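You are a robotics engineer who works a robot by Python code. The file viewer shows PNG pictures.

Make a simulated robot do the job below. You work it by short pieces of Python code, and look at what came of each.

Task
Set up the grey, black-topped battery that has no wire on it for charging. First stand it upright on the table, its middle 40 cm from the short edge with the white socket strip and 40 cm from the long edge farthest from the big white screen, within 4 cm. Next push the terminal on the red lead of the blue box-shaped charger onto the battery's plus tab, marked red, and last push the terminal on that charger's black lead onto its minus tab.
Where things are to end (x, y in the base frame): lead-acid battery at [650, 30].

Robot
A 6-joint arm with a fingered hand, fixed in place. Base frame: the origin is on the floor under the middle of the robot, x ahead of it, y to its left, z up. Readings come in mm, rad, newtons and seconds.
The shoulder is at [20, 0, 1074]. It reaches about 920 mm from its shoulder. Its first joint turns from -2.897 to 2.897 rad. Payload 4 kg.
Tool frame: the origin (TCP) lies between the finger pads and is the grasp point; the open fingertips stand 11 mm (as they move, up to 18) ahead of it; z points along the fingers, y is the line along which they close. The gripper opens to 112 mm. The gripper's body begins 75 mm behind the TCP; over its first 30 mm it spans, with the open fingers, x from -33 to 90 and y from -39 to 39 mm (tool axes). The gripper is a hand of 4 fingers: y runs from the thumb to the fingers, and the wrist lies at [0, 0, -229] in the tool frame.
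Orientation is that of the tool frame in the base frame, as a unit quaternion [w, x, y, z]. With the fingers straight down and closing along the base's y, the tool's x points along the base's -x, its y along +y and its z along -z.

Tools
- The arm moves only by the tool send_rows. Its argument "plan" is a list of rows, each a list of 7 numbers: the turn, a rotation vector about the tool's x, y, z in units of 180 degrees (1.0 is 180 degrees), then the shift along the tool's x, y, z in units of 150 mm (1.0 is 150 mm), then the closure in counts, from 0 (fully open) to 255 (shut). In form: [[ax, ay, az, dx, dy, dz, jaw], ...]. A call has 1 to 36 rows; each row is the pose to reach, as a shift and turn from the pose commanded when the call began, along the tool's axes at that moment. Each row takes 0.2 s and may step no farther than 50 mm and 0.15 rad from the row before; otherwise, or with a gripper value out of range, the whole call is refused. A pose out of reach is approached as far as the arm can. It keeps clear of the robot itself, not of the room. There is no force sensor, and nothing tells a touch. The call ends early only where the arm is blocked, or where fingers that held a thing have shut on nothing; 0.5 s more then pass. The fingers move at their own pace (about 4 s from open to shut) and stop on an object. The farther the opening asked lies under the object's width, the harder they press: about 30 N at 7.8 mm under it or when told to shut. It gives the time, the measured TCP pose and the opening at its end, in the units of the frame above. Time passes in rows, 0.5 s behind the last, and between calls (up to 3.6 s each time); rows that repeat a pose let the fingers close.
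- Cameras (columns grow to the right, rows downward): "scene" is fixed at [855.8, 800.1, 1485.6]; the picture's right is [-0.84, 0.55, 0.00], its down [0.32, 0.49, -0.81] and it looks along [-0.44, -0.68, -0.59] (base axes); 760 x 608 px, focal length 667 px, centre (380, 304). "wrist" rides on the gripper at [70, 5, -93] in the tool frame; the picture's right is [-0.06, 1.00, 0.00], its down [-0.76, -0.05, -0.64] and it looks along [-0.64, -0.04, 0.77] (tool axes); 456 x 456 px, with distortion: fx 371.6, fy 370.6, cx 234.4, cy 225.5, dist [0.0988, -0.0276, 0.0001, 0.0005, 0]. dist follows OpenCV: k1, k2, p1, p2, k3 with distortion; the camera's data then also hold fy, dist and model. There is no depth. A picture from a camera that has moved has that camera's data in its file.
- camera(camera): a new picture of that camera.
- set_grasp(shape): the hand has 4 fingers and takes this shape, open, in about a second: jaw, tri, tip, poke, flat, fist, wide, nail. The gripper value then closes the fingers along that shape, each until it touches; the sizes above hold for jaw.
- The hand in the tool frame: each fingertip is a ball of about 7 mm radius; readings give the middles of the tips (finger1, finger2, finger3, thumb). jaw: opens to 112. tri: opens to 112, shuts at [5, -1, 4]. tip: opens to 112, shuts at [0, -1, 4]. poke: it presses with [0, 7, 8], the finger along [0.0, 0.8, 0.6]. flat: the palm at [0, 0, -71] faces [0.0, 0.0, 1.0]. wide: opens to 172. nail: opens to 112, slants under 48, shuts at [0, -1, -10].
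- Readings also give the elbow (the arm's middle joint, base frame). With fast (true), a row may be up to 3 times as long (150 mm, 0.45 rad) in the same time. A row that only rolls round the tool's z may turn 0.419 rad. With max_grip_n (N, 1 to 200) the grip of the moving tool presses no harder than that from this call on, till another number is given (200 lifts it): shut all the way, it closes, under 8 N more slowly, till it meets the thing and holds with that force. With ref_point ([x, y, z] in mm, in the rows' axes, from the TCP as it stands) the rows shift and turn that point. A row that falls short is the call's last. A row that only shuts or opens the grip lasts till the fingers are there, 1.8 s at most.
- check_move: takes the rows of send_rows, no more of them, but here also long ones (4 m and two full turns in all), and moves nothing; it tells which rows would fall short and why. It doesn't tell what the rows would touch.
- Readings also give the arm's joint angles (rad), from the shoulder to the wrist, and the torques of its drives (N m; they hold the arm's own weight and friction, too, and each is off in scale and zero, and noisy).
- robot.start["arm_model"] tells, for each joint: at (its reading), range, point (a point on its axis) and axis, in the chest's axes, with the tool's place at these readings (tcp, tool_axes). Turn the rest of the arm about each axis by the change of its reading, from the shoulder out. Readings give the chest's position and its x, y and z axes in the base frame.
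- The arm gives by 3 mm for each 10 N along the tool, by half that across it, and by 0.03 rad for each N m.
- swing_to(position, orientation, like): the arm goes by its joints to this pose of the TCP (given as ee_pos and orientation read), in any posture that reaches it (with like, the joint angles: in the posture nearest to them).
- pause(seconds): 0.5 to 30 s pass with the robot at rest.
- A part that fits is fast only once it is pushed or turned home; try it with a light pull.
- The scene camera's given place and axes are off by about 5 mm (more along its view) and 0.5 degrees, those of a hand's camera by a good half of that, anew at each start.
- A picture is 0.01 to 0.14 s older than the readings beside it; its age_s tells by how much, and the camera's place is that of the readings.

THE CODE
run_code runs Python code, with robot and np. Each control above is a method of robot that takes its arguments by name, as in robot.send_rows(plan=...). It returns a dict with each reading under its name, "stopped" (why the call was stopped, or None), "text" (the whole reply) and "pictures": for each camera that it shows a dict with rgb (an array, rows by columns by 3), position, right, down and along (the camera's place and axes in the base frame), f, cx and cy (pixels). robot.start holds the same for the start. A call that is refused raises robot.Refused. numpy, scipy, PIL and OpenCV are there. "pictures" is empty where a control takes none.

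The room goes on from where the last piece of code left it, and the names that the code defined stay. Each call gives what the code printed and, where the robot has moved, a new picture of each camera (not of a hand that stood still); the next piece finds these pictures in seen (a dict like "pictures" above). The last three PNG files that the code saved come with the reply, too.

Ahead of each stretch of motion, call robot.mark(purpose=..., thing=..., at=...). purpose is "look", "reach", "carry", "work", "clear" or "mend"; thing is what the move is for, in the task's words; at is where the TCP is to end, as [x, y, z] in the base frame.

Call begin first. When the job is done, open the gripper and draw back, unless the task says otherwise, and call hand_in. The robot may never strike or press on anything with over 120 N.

Request:
begin()

```text
The code runs in /workdir/runs/start0.
time_s: 0.0
ee_pos: [192.9, 350.5, 1052.3]
orientation: [-0.002, 0.0, 1.0, -0.001]
gripper_width: 111.9
shape: jaw
fingertips: [[18.0, 61.2, 5.4], [-0.3, 62.3, 4.6], [-19.2, 62.6, 5.7], [-0.3, -63.4, 2.8]]
joint angles: [-1.112, 0.25, 0.0, 1.997, 0.0, 0.897, -0.457]
joint torques: [0.36, -12.65, -1.01, -5.64, -0.05, -0.13, 0.13]
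elbow: [78.7, 121.0, 1442.1]
chest position: [-1.1, 0.9, 1074.5]
chest axes: [[1.0, -0.0002, 0.0], [0.0002, 1.0, 0.0], [0.0, 0.0, 1.0]]
at 0 s; pictures: scene, wrist
```

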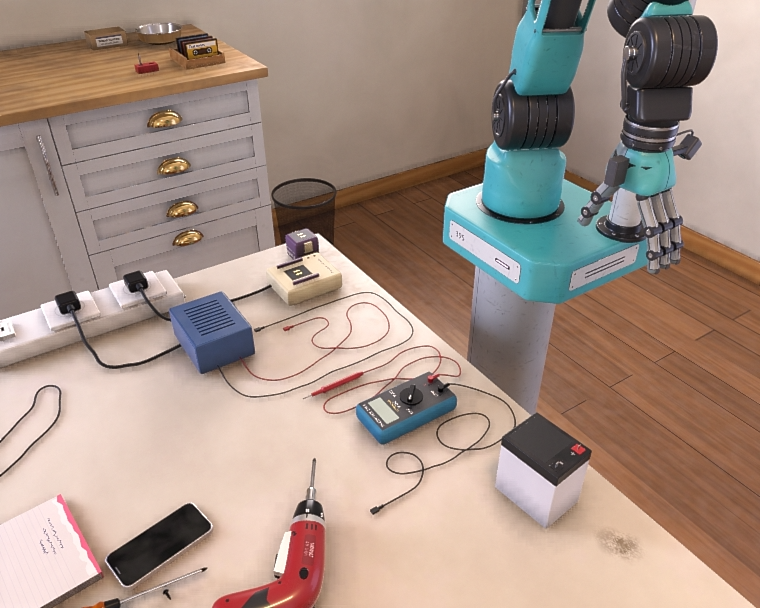

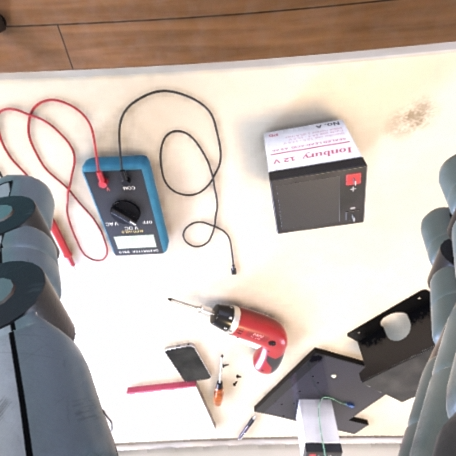

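```python
import numpy as np, cv2
from PIL import Image
S=robot.start
print({k:(v if k not in('pictures',) else None) for k,v in S.items()})
for k,p in S['pictures'].items():
    print(k,{a:b for a,b in p.items() if a!='rgb'},p['rgb'].shape)
def crop(p,box,name,s=4):
    im=Image.fromarray(p['rgb']).crop(box)
    im=im.resize((im.width*s,im.height*s),Image.LANCZOS); im.save(name)
sc0=S['pictures']['scene']; wr0=S['pictures']['wrist']
crop(sc0,(150,210,470,450),'a.png',4)
crop(sc0,(470,390,620,540),'b.png',6)
crop(wr0,(0,0,456,456),'c.png',3)
```

```text
{'stopped': None, 'text': 'time_s: 0.0\nee_pos: [192.9, 350.5, 1052.3]\norientation: [-0.002, 0.0, 1.0, -0.001]\ngripper_width: 111.9\nshape: jaw\nfingertips: [[18.0, 61.2, 5.4], [-0.3, 62.3, 4.6], [-19.2, 62.6, 5.7], [-0.3, -63.4, 2.8]]\njoint angles: [-1.112, 0.25, 0.0, 1.997, 0.0, 0.897, -0.457]\njoint torques: [0.36, -12.65, -1.01, -5.64, -0.05, -0.13, 0.13]\nelbow: [78.7, 121.0, 1442.1]\nchest position: [-1.1, 0.9, 1074.5]\nchest axes: [[1.0, -0.0002, 0.0], [0.0002, 1.0, 0.0], [0.0, 0.0, 1.0]]', 'time_s': 0.0, 'ee_pos': [192.9, 350.5, 1052.3], 'orientation': [-0.002, 0.0, 1.0, -0.001], 'gripper_width': 111.9, 'shape': 'jaw', 'fingertips': [[18.0, 61.2, 5.4], [-0.3, 62.3, 4.6], [-19.2, 62.6, 5.7], [-0.3, -63.4, 2.8]], 'joint angles': [-1.112, 0.25, 0.0, 1.997, 0.0, 0.897, -0.457], 'joint torques': [0.36, -12.65, -1.01, -5.64, -0.05, -0.13, 0.13], 'elbow': [78.7, 121.0, 1442.1], 'chest position': [-1.1, 0.9, 1074.5], 'chest axes': [[1.0, -0.0002, 0.0], [0.0002, 1.0, 0.0], [0.0, 0.0, 1.0]], 'pictures': None, 'arm_model': {'at': [-1.1116, 0.25011, 0.0, 1.99613, -0.00087, 0.89658, -0.45797], 'range': [[-2.86234, 2.86234], [-1.46608, 2.05949], [0.0, 0.0], [0.03491, 2.56563], [-1.46608, 1.46608], [-2.00713, 2.00713], [-3.00197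, 3.00197]], 'point': [[20.0, 0.0, -164.7], [20.0, 0.0, 0.0], [32.8, 25.9, 112.9], [78.6, 118.5, 367.2], [166.4, 296.1, 256.3], [193.2, 350.4, 207.7], [193.1, 350.4, 137.7]], 'axis': [[0.0, 0.0, -1.0], [-0.8964, 0.4432, 0.0], [0.0, 0.0, 0.0], [-0.8964, 0.4432, 0.0], [-0.2771, -0.5605, -0.7805], [-0.8967, 0.4426, 0.0005], [-0.0009, -0.0008, -1.0]], 'slides': [False, False, False, False, False, False, False], 'tcp': [193.0, 350.2, -21.0], 'tool_axes': [[-1.0, 0.0006, 0.0009], [0.0006, 1.0, -0.0008], [-0.0009, -0.0008, -1.0]]}}
scene {'position': array([ 855.8,  800.1, 1485.6]), 'right': array([-0.8356,  0.5493,  0.    ]), 'down': array([ 0.3227,  0.491 , -0.8092]), 'along': array([-0.4445, -0.6762, -0.5875]), 'f': 666.9, 'cx': 380.0, 'cy': 304.0, 'age_s': 0.06} (608, 760, 3)
wrist {'position': array([ 123. ,  355.9, 1145.1]), 'right': array([ 0.0649,  0.9979, -0.0015]), 'down': array([ 0.7653, -0.0487,  0.6419]), 'along': array([ 0.6404, -0.0429, -0.7668]), 'f': 371.6, 'cx': 234.4, 'cy': 225.5, 'fy': 370.6, 'dist': array([ 0.0988, -0.0276,  0.0001,  0.0005,  0.    ]), 'model': 'radial', 'age_s': 0.054} (456, 456, 3)
at 0 s; pictures: a.png, b.png, c.png
```

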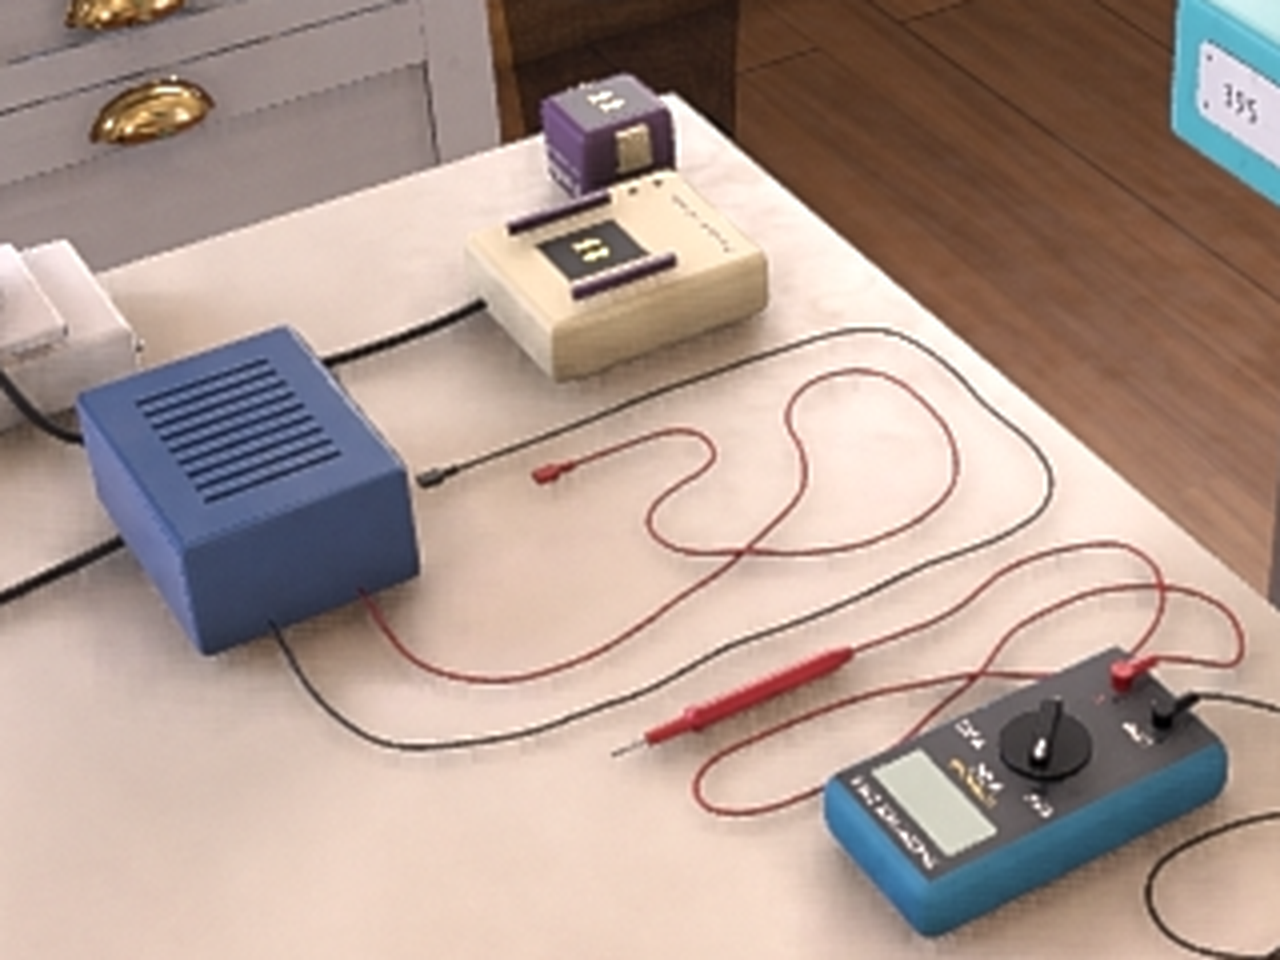

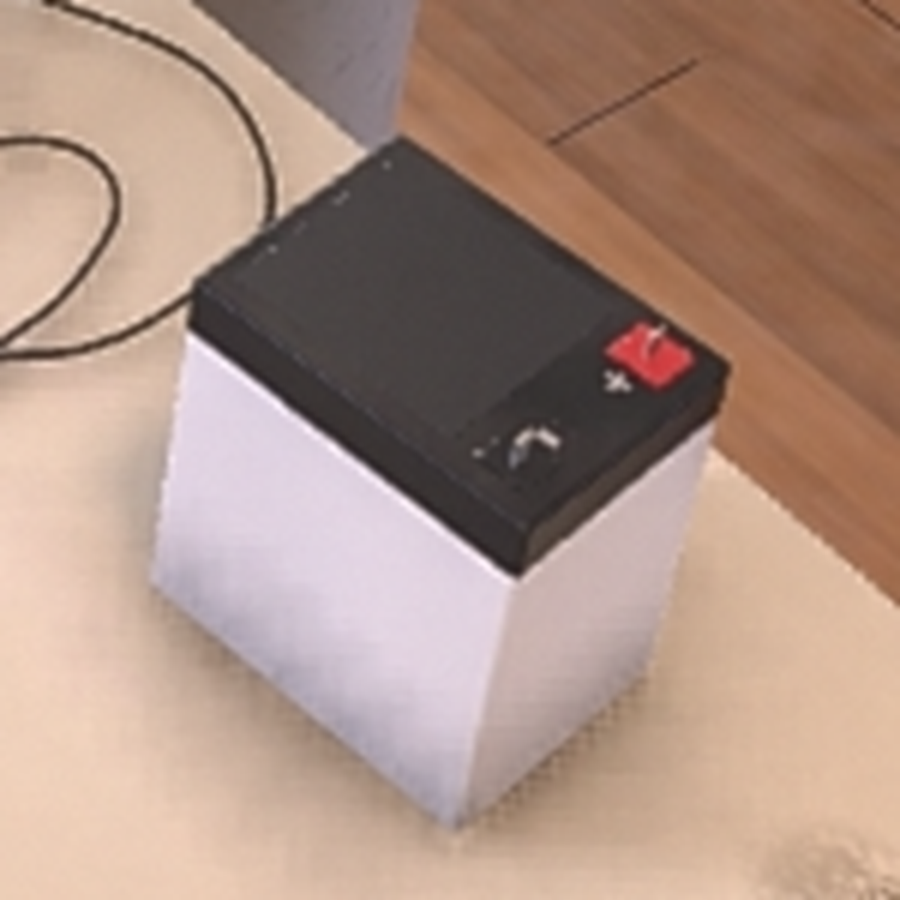

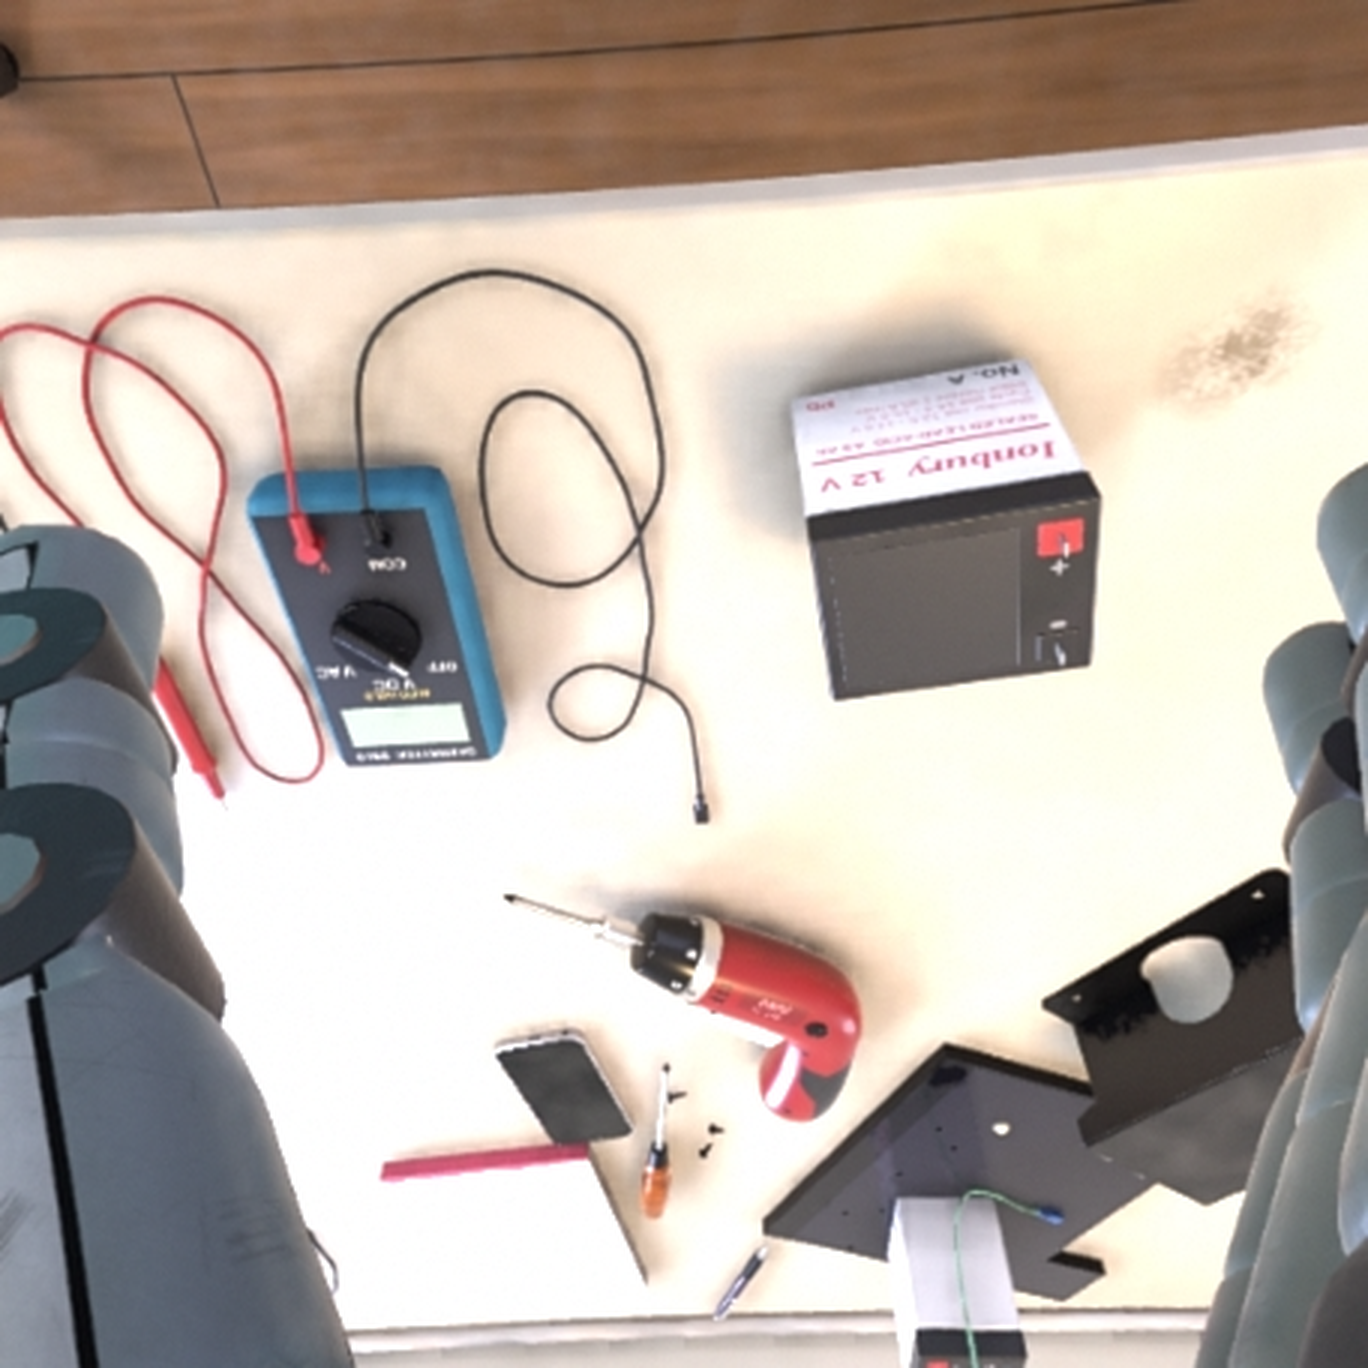

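```python
from scipy.spatial.transform import Rotation as Rot
from scipy.optimize import least_squares
def ray(p,u,v):
    if 'dist' in p:
        K=np.array([[p['f'],0,p['cx']],[0,p['fy'],p['cy']],[0,0,1]])
        x,y=cv2.undistortPoints(np.array([[[u,v]]],float),K,np.array(p['dist']))[0,0]
    else: x,y=(u-p['cx'])/p['f'],(v-p['cy'])/p['f']
    d=x*np.array(p['right'])+y*np.array(p['down'])+np.array(p['along'])
    return np.array(p['position'],float),d/np.linalg.norm(d)
def proj(p,X):
    X=np.atleast_2d(X)-np.array(p['position'])
    x=X@p['right']/(X@p['along']); y=X@p['down']/(X@p['along'])
    if 'dist' in p:
        k1,k2,p1,p2,k3=p['dist']; r2=x*x+y*y; s=1+k1*r2+k2*r2*r2+k3*r2**3
        x,y=x*s+2*p1*x*y+p2*(r2+2*x*x), y*s+p1*(r2+2*y*y)+2*p2*x*y
        return np.c_[x*p['f']+p['cx'],y*p['fy']+p['cy']]
    return np.c_[x*p['f']+p['cx'],y*p['f']+p['cy']]
def onz(p,u,v,z):
    o,d=ray(p,u,v); return o+d*(z-o[2])/d[2]
def tri(*obs):
    A=np.zeros((3,3));b=np.zeros(3);R=[]
    for p,u,v in obs:
        o,d=ray(p,u,v);M=np.eye(3)-np.outer(d,d);A+=M;b+=M@o;R.append((o,M))
    X=np.linalg.solve(A,b)
    return X,[round(float(np.linalg.norm(M@(X-o))),1) for o,M in R]
np.set_printoptions(precision=1,suppress=True)
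def s6(u,v): return (470+u/6-.5,390+v/6-.5)
def s4(u,v): return (150+u/4-.5,210+v/4-.5)
def w3(u,v): return (u/3-.5,v/3-.5)
pairs={'mm term':((375,510),w3(701,812)),
'top A(near,-y)':(s6(401,136),w3(812,542)),
'top B(near,+y)':(s6(728,364),w3(1100,497)),
'top C(far,+y)':(s6(527,527),w3(1090,665)),
'top D(far,-y)':(s6(196,286),w3(835,699)),
'red':(s6(650,355),w3(1060,537)),
'plus':(s6(618,382),w3(1060,567)),
'probe tip':(s4(613,755),w3(226,808)),
'drill tip':((314,459),w3(505,898)),
'stain':((619,543),w3(1240,350)),
'sd tip':((206,569),w3(667,1066)),
}
for k,(a,b) in pairs.items(): print(k,*tri((sc0,*a),(wr0,*b)))
```

```text
mm term [553.9 326.6 738.2] [1.6, 1.6]
top A(near,-y) [324.8 377.5 836.6] [0.2, 0.2]
top B(near,+y) [314.6 466.1 837.2] [0.9, 0.9]
top C(far,+y) [382.5 473.8 838. ] [0.5, 0.5]
top D(far,-y) [393.8 385.9 836.3] [0.3, 0.3]
red [327.7 455.7 838.5] [0.7, 0.7]
plus [339.1 457.4 838.8] [0.6, 0.6]
probe tip [533.5  82.4 737.7] [2.4, 2.4]
drill tip [587.9 220.7 761. ] [2.8, 2.8]
stain [317.8 542.3 735.9] [1.8, 1.8]
sd tip [776.6 290.5 748.3] [2.7, 2.7]
at 0 s; pictures: none, as the robot has not moved
```

```python
ZT=736
def ortho(p,x0,x1,y0,y1,z,s=1.5,name='o.png',grid=50):
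    # picture: right = +y, down = +x
    ys=np.arange(y0,y1,1/s); xs=np.arange(x0,x1,1/s)
    Y,X=np.meshgrid(ys,xs)
    uv=proj(p,np.c_[X.ravel(),Y.ravel(),np.full(X.size,z)]).astype(np.float32)
    im=cv2.remap(p['rgb'],uv[:,0].reshape(X.shape),uv[:,1].reshape(X.shape),cv2.INTER_CUBIC)
    if grid:
        ov=im.copy()
        for x in range(int(np.ceil(x0/grid)*grid),int(x1),grid):
            cv2.line(ov,(0,int((x-x0)*s)),(im.shape[1],int((x-x0)*s)),(0,160,0),1); cv2.putText(im,str(x),(2,int((x-x0)*s)-2),0,.45,(0,0,255),1)
        for y in range(int(np.ceil(y0/grid)*grid),int(y1),grid):
            cv2.line(ov,(int((y-y0)*s),0),(int((y-y0)*s),im.shape[0]),(0,160,0),1); cv2.putText(im,str(y),(int((y-y0)*s)+2,12),0,.45,(0,0,255),1)
        im=cv2.addWeighted(im,.7,ov,.3,0)
    if name: Image.fromarray(im).save(name)
    return im
ortho(sc0,200,1000,-450,600,ZT,1.3)
for k,uv in {'blk term':s4(432,479),'red term':s4(546,474),'corner':s4(677,97),'red root':s4(362,592),'blk root':s4(272,622)}.items(): print(k,onz(sc0,*uv,ZT+3))
crop(sc0,(240,310,310,345),'a.png',16)
crop(wr0,(330,160,380,230),'b.png',16)
```

```text
blk term [ 519.1 -116.   739. ]
red term [474.3 -91.  739. ]
corner [ 258.6 -356.9  739. ]
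red root [577.5 -60.6 739. ]
blk root [617.2 -63.4 739. ]
at 0 s; pictures: o.png, a.png, b.png
```

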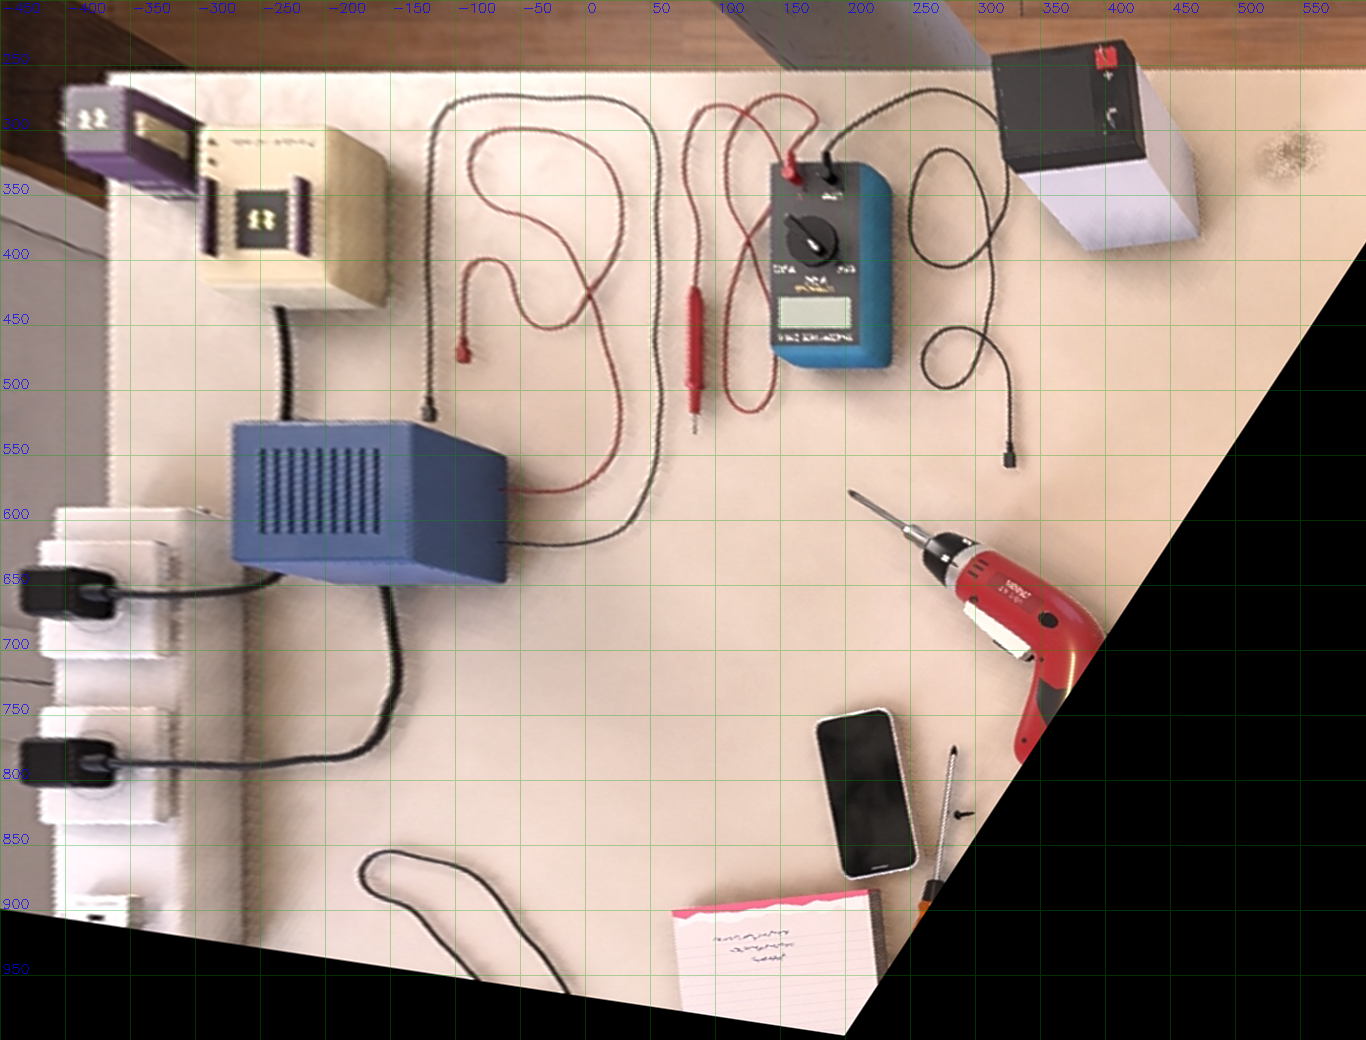

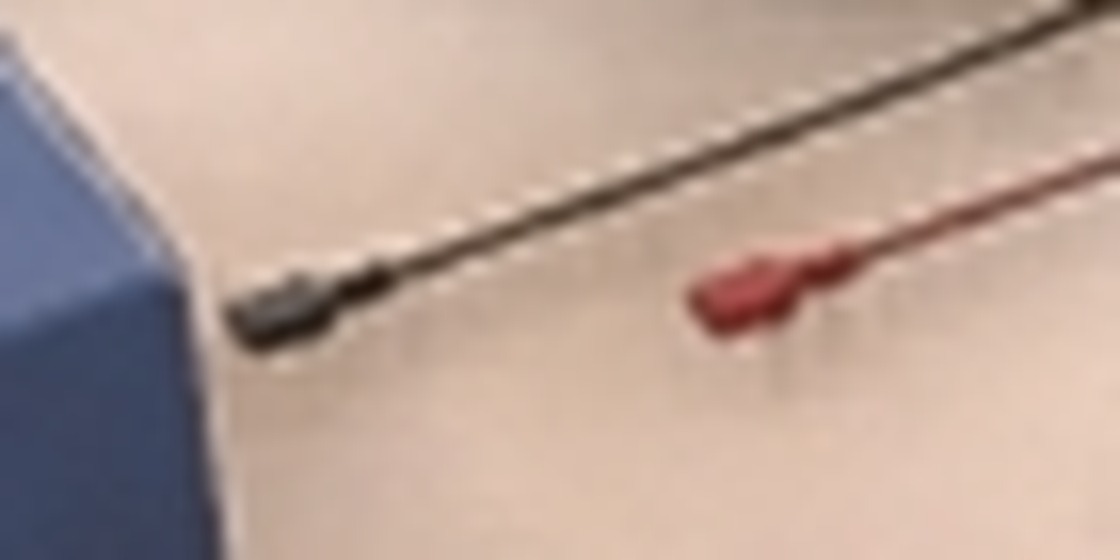

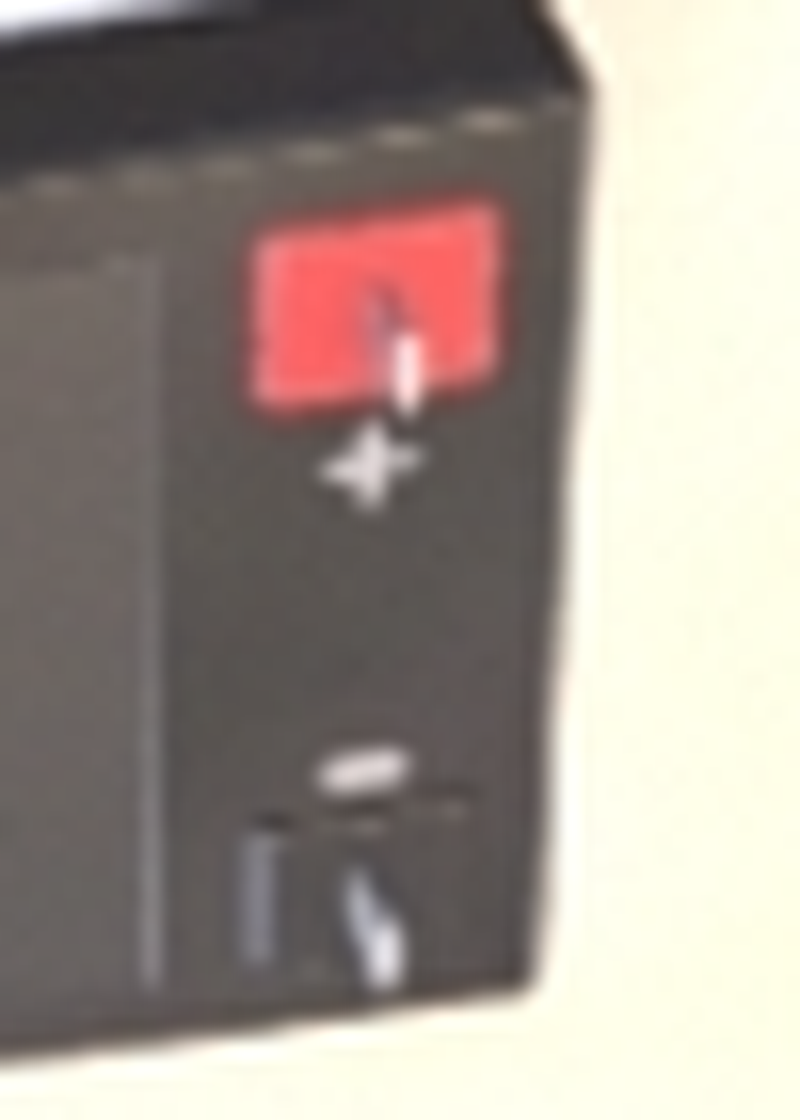

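```python
def avg(cam,n=8):
    ps=[robot.camera(camera=cam)['pictures'][cam] for i in range(n)]
    p=dict(ps[-1]); p['rgb']=np.clip(np.mean([q['rgb'].astype(float) for q in ps],0)+.5,0,255).astype(np.uint8)
    return p,ps
sa,ps=avg('scene',4); print([np.abs(q['rgb'].astype(float)-ps[0]['rgb']).mean() for q in ps])
wa,ps=avg('wrist',4); print([np.abs(q['rgb'].astype(float)-ps[0]['rgb']).mean() for q in ps])
def crop(p,box,name,s=4,g=1.0,m=Image.BICUBIC):
    a=p['rgb']
    if g!=1: a=(255*(a/255.)**g).astype(np.uint8)
    im=Image.fromarray(a).crop(box)
    im=im.resize((im.width*s,im.height*s),m); im.save(name)
crop(sa,(540,432,600,482),'a.png',18,.7)
crop(wa,(330,160,380,230),'b.png',16,.8)
crop(wa,(285,390,365,456),'c.png',12,.8)
```

```text
[np.float64(0.0), np.float64(0.8288752308402585), np.float64(0.8298122980147737), np.float64(0.8292748730378579)]
[np.float64(0.0), np.float64(1.1175890658664205), np.float64(1.7125381527649532), np.float64(2.5981712321740025)]
at 0 s; pictures: a.png, b.png, c.png
```

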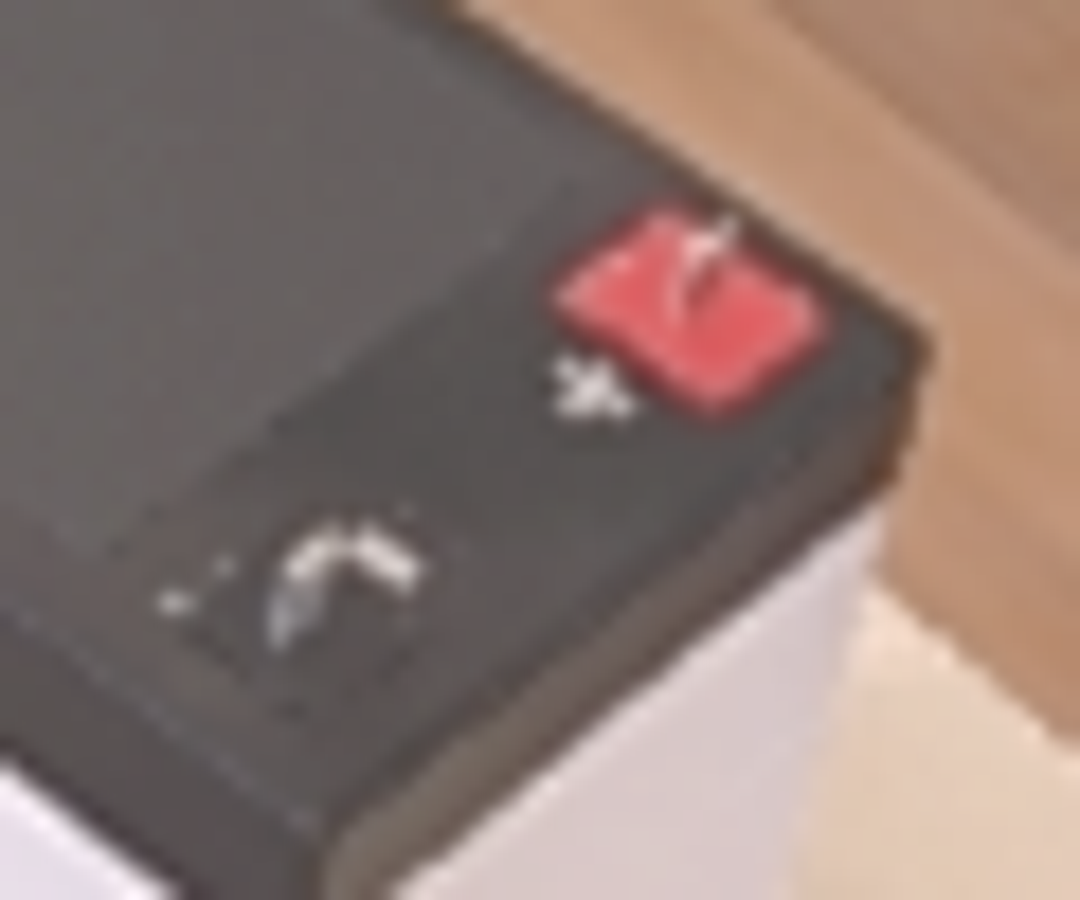

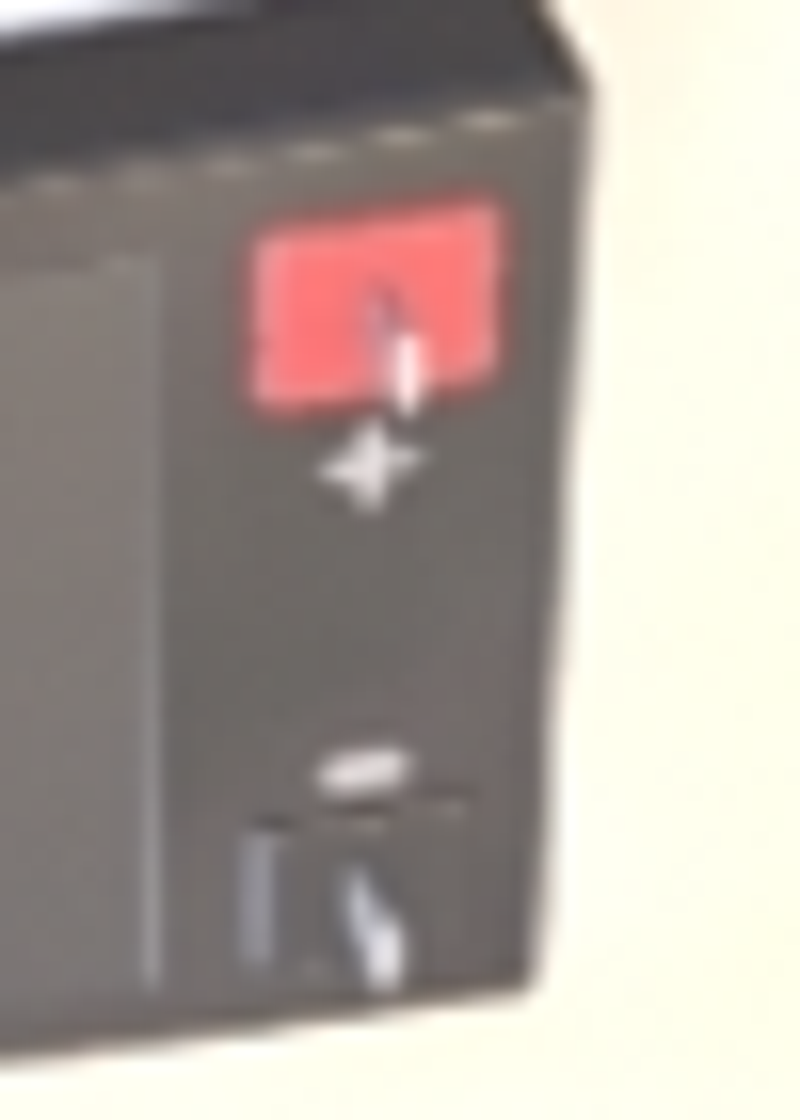

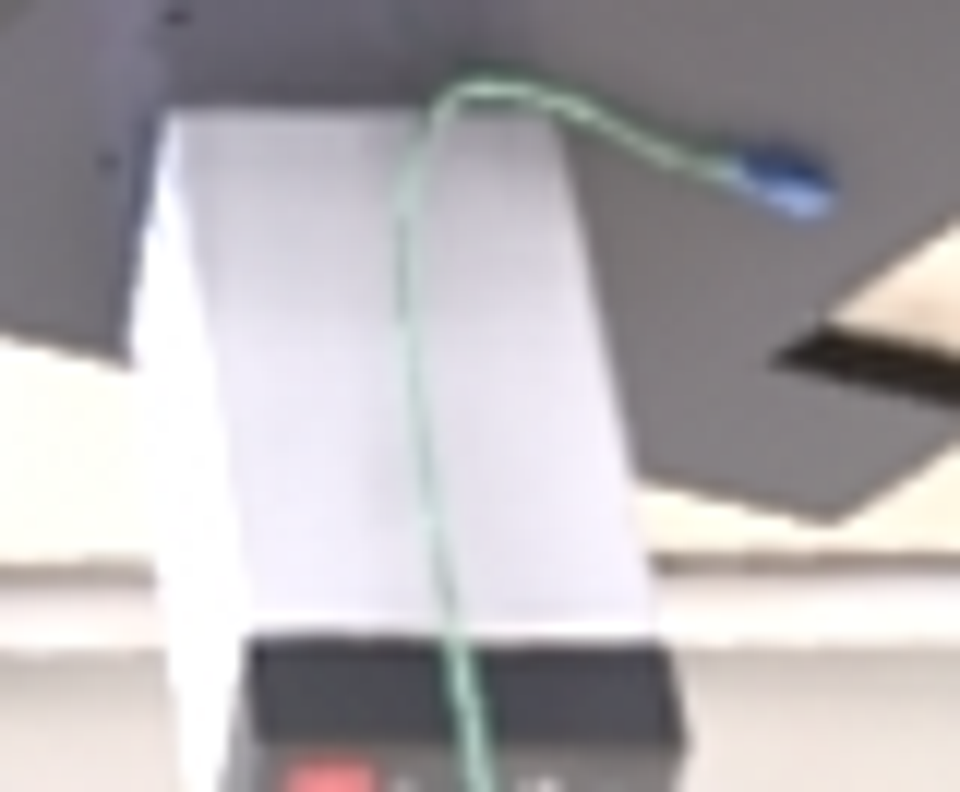

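```python
AM=S['arm_model']; CH=np.array([0,0,1074.])
q0=np.array(AM['at']); RNG=np.array(AM['range'])
def fk(q,full=False):
    R=np.eye(3);t=np.zeros(3);pts=[]
    for i in range(7):
        a=np.array(AM['axis'][i]);p=np.array(AM['point'][i])
        pts.append(R@p+t+CH)
        if i==2: continue
        Ri=Rot.from_rotvec(a/np.linalg.norm(a)*(q[i]-q0[i])).as_matrix()
        t=t+R@(p-Ri@p);R=R@Ri
    P=R@np.array(AM['tcp'])+t+CH; RR=R@np.array(AM['tool_axes']).T
    return (P,RR,pts) if full else (P,RR)
idx=[0,1,3,4,5,6]
def ik(P,R,qi,lim=True):
    def f(x):
        q=np.zeros(7);q[idx]=x;p,r=fk(q)
        return np.r_[(p-P)/200,Rot.from_matrix(r@R.T).as_rotvec()]
    lo,hi=RNG[idx,0].copy(),RNG[idx,1].copy()
    if not lim: lo[-1]=-7;hi[-1]=7
    s=least_squares(f,np.clip(np.array(qi)[idx],lo+1e-3,hi-1e-3),bounds=(lo,hi))
    q=np.zeros(7);q[idx]=s.x;return q,np.linalg.norm(s.fun)
D=np.deg2rad
RD=np.diag([-1.,1,-1])
def Rz(a): return Rot.from_euler('z',a,degrees=True).as_matrix()
def Ry(a): return Rot.from_euler('y',a,degrees=True).as_matrix()
def Rx(a): return Rot.from_euler('x',a,degrees=True).as_matrix()
RH=np.array([[0,0,1],[0,-1,0],[1,0,0.]]).T
np.set_printoptions(precision=2,suppress=True)
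for psi in range(-70,71,10):
    d=Rz(psi)@[1,0,0]
    P=np.array([662,36,850])-33*d+10*d
    for s in (1,-1):
        q,e=ik(P,Rz(psi)@RH,[0,1.2,0,1.8,0,-1.4,s*2.9],lim=False)
        if abs(q[6])<3.2: print(psi,q,round(e,3),fk(q,True)[2][5],fk(q,True)[2][3])
print(ik(np.array([474,-93,735]),RD,q0))
print(ik(np.array([354,426,805]),Rz(-83)@RD,q0))
# charger size
for uv in [(79,396),(287,326),(405,462),(182,549)]:
    print([onz(sc0,*s4(*uv),z) for z in (790,796,802)])
for uv in [(204,655),(420,573),(100,497)]: print(onz(sc0,*s4(*uv),ZT))
```

```text
-70 [-0.57  1.55  0.    0.9   1.47  0.15  2.47] 0.253 [538.28 241.24 890.19] [ 347.39  210.36 1044.48]
-60 [-0.58  1.55  0.    1.    1.47  0.04  2.55] 0.14 [522.79 237.86 875.42] [ 345.37  213.7  1046.1 ]
-50 [-0.58  1.52  0.    1.17  1.47 -0.1   2.69] 0.057 [499.   224.44 861.88] [ 345.07  215.15 1055.31]
-40 [-0.57  1.48  0.    1.4   1.47 -0.29  2.86] 0.026 [470.55 197.52 855.67] [ 348.39  210.85 1070.37]
-30 [-0.53  1.44  0.    1.59  1.47 -0.5   3.  ] 0.044 [448.35 163.93 859.35] [ 355.65  198.76 1086.04]
-20 [-0.1   1.45  0.    1.75 -1.46 -2.01  0.13] 0.016 [424.68 117.84 850.41] [ 408.19   38.68 1085.02]
-10 [-0.03  1.37  0.    1.88 -1.08 -1.8   0.51] 0.0 [414.11  79.64 849.98] [ 408.12   11.13 1113.4 ]
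0 [-0.03  1.28  0.    1.96 -0.31 -1.67  1.26] 0.0 [410.3   35.88 849.99] [ 402.6    11.84 1150.06]
10 [-0.1   1.31  0.    1.94  0.63 -1.7   2.2 ] 0.0 [414.15  -7.85 850.05] [ 403.03   37.25 1138.91]
20 [-0.06  1.41  0.    1.83  1.25 -1.88  2.81] 0.0 [425.52 -50.2  850.09] [ 408.69   22.68 1100.8 ]
30 [-0.02  1.45  0.    1.74  1.47 -2.01  3.02] 0.077 [436.54 -70.41 850.73] [ 410.08    6.38 1084.39]
40 [-0.03  1.45  0.    1.73  1.47 -2.01  3.03] 0.248 [438.84 -65.63 849.38] [ 410.02   10.82 1082.88]
50 [-0.04  1.46  0.    1.72  1.47 -2.01  3.03] 0.419 [441.51 -60.6  847.7 ] [ 409.9    15.42 1080.97]
60 [-0.05  1.46  0.    1.71  1.47 -2.01  3.04] 0.589 [444.58 -55.28 845.63] [ 409.72   20.23 1078.61]
70 [-0.06  1.47  0.    1.69  1.47 -2.01  3.05] 0.759 [448.13 -49.62 843.1 ] [ 409.45   25.25 1075.68]
(array([ 0.2 ,  1.02,  0.  ,  1.86, -0.  ,  0.26, -1.77]), np.float64(3.715673687785868e-15))
(array([-0.91,  0.97,  0.  ,  1.58, -0.  ,  0.59,  0.78]), np.float64(5.716720402452481e-10))
[array([ 646.68, -192.9 ,  790.  ]), array([ 648.49, -184.33,  796.  ]), array([ 650.29, -175.77,  802.  ])]
[array([ 549.34, -193.34,  790.  ]), array([ 551.99, -184.77,  796.  ]), array([ 554.63, -176.2 ,  802.  ])]
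[array([546.69, -70.5 , 790.  ]), array([549.36, -62.99, 796.  ]), array([552.03, -55.48, 802.  ])]
[array([646.9, -67.1, 790. ]), array([648.7 , -59.62, 796.  ]), array([650.5 , -52.14, 802.  ])]
[648.08 -62.84 736.  ]
[550.16 -61.97 736.  ]
[ 648.3  -189.86  736.  ]
at 0 s; pictures: none, as the robot has not moved
```

```python
crop(sa,(560,110,720,290),'a.png',6)
def q2R(q): return Rot.from_quat([q[1],q[2],q[3],q[0]]).as_matrix()
def R2q(R):
    x,y,z,w=Rot.from_matrix(R).as_quat(); return [w,x,y,z]
ST={'P':np.array(S['ee_pos'],float),'R':q2R(S['orientation']),'jaw':0,'r':S}
def rows_of(poses):
    P0,R0=ST['P'],ST['R']
    return [[*map(float,Rot.from_matrix(R0.T@R).as_rotvec()/np.pi),*map(float,R0.T@(np.array(P)-P0)/150),float(j)] for P,R,j in poses]
def show(r):
    R=q2R(r['orientation'])
    print('t',r['time_s'],'stop',r['stopped'],'pos',r['ee_pos'],'cmd',ST['P'],'rot err deg',np.rad2deg(Rot.from_matrix(R@ST['R'].T).as_rotvec()),'w',r['gripper_width'])
    print(' tips',r['fingertips']);print(' q',r['joint angles'],'tau',r['joint torques'])
def go(poses,**kw):
    r=robot.send_rows(plan=rows_of(poses),**kw)
    ST.update(P=np.array(poses[-1][0],float),R=poses[-1][1],jaw=poses[-1][2],r=r); show(r)
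    if r['stopped']: print(r['text'])
    return r
def chk(poses): print(robot.check_move(plan=rows_of(poses))['text'])
from scipy.special import comb
def curve(ctrl,R1=None,jaw=None,step=40,astep=.13,rot=(0,1),jr=(0,1),start=None,nmin=2):
    """Bezier from the commanded pose, eased, turning on the way"""
    P0,R0,j0=start or (ST['P'],ST['R'],ST['jaw'])
    R1=R0 if R1 is None else R1; jaw=j0 if jaw is None else jaw
    C=np.array([P0]+[np.array(c,float) for c in ctrl]);m=len(C)-1
    rv=Rot.from_matrix(R0.T@R1).as_rotvec()
    for n in range(nmin,200):
        t=np.arange(n+1)/n; s=.45*t+.55*(3*t*t-2*t**3)
        Ps=sum(comb(m,k)*((s**k*(1-s)**(m-k))[:,None])*C[k] for k in range(m+1))
        a=np.clip((s-rot[0])/(rot[1]-rot[0]),0,1); b=np.clip((t-jr[0])/(jr[1]-jr[0]),0,1)
        if np.linalg.norm(np.diff(Ps,axis=0),axis=1).max()<=step and np.diff(a).max()*np.linalg.norm(rv)<=astep: break
    return [(Ps[i],R0@Rot.from_rotvec(rv*a[i]).as_matrix(),j0+(jaw-j0)*b[i]) for i in range(1,n+1)]
RB=Rz(-83.2)@RD
pl=curve([(300,400,1030),(354,426,900)],RB)
print(len(pl));chk(pl)
```

```text
15
every row is in reach
fingertips at the last pose, as now bent (base frame): [[414.0, 452.0, 897.0], [416.0, 433.0, 897.0], [418.0, 414.0, 897.0], [291.0, 418.0, 898.0]]
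at 0 s; pictures: scene, wrist, a.png
```

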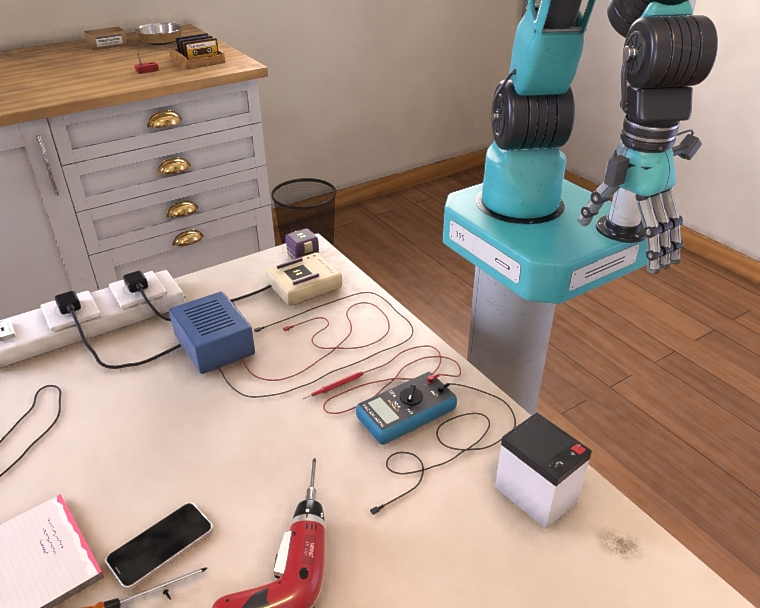

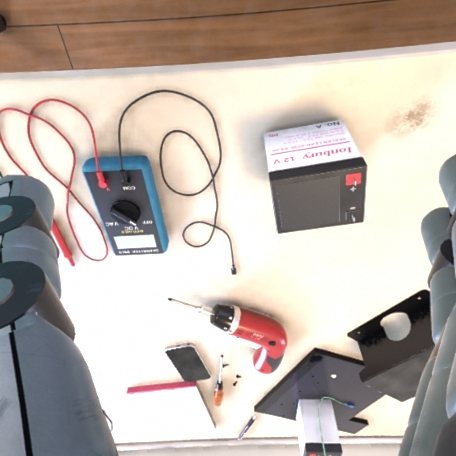

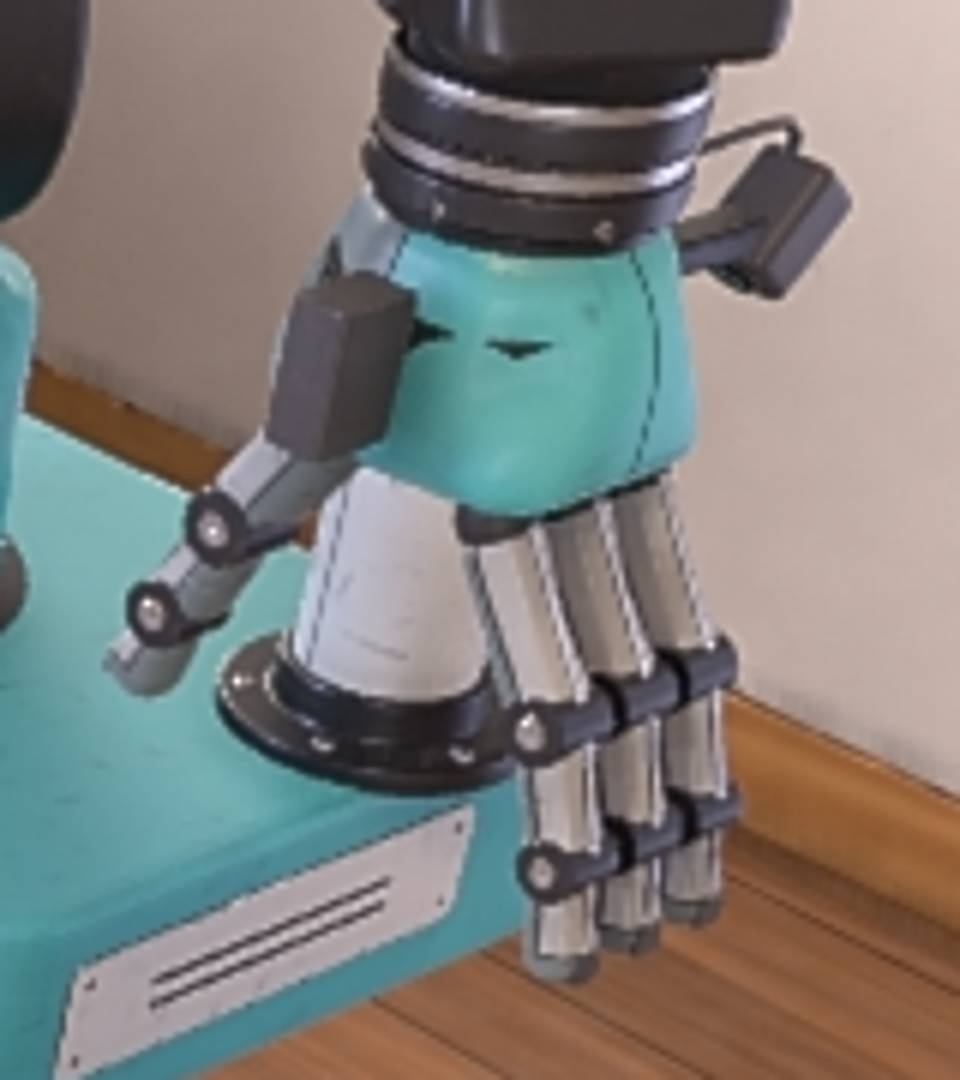

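```python
ST['R']=RD.copy(); ST['P']=np.array([193.0,350.3,1052.7])
robot.mark(purpose='reach',thing='grey, black-topped battery',at=[354,426,812])
r=go(curve([(330,415,1020),(354,426,885)],RB,jaw=15))
```

```text
t 3.5 stop None pos [353.6, 424.3, 885.3] cmd [354. 426. 885.] rot err deg [-0.09  0.08  0.09] w 104.3
 tips [[18.6, 59.3, 3.8], [0.3, 59.6, 4.3], [-19.1, 58.3, 4.0], [-0.4, -61.3, 2.5]]
 q [-0.906, 0.822, 0.0, 1.58, 0.002, 0.744, 0.784] tau [0.5, -22.02, -0.86, -4.82, 0.01, -0.15, 0.11]
at 4 s; pictures: scene, wrist
```

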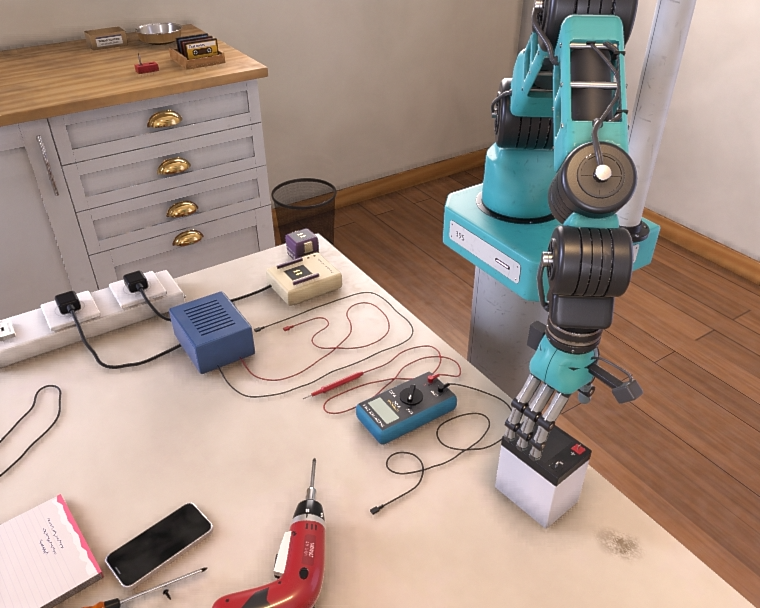

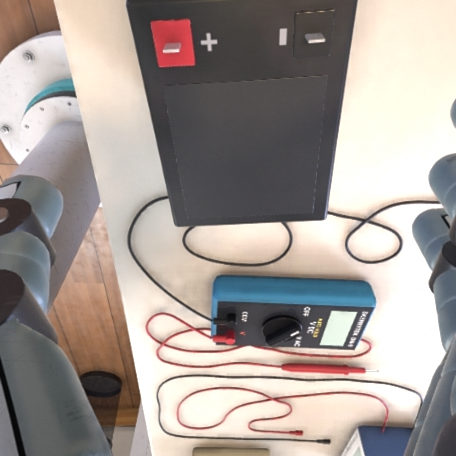

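```python
w1,ps=avg('wrist',4); s1=seen['scene']; r1=ST['r']
print([p['position'] for p in ps],seen['wrist']['position'])
rr=robot.camera(camera='wrist');print(rr['text'])
crop(w1,(120,0,370,240),'a.png',5,.7)
ortho(w1,300,410,365,490,837,8,'o.png',10)
```

```text
[array([349.3, 496.2, 977.1]), array([349.3, 496.2, 977.1]), array([349.3, 496.2, 977.1]), array([349.3, 496.2, 977.1])] [349.3 496.2 977.1]
taken
at 4 s; pictures: a.png, o.png
```

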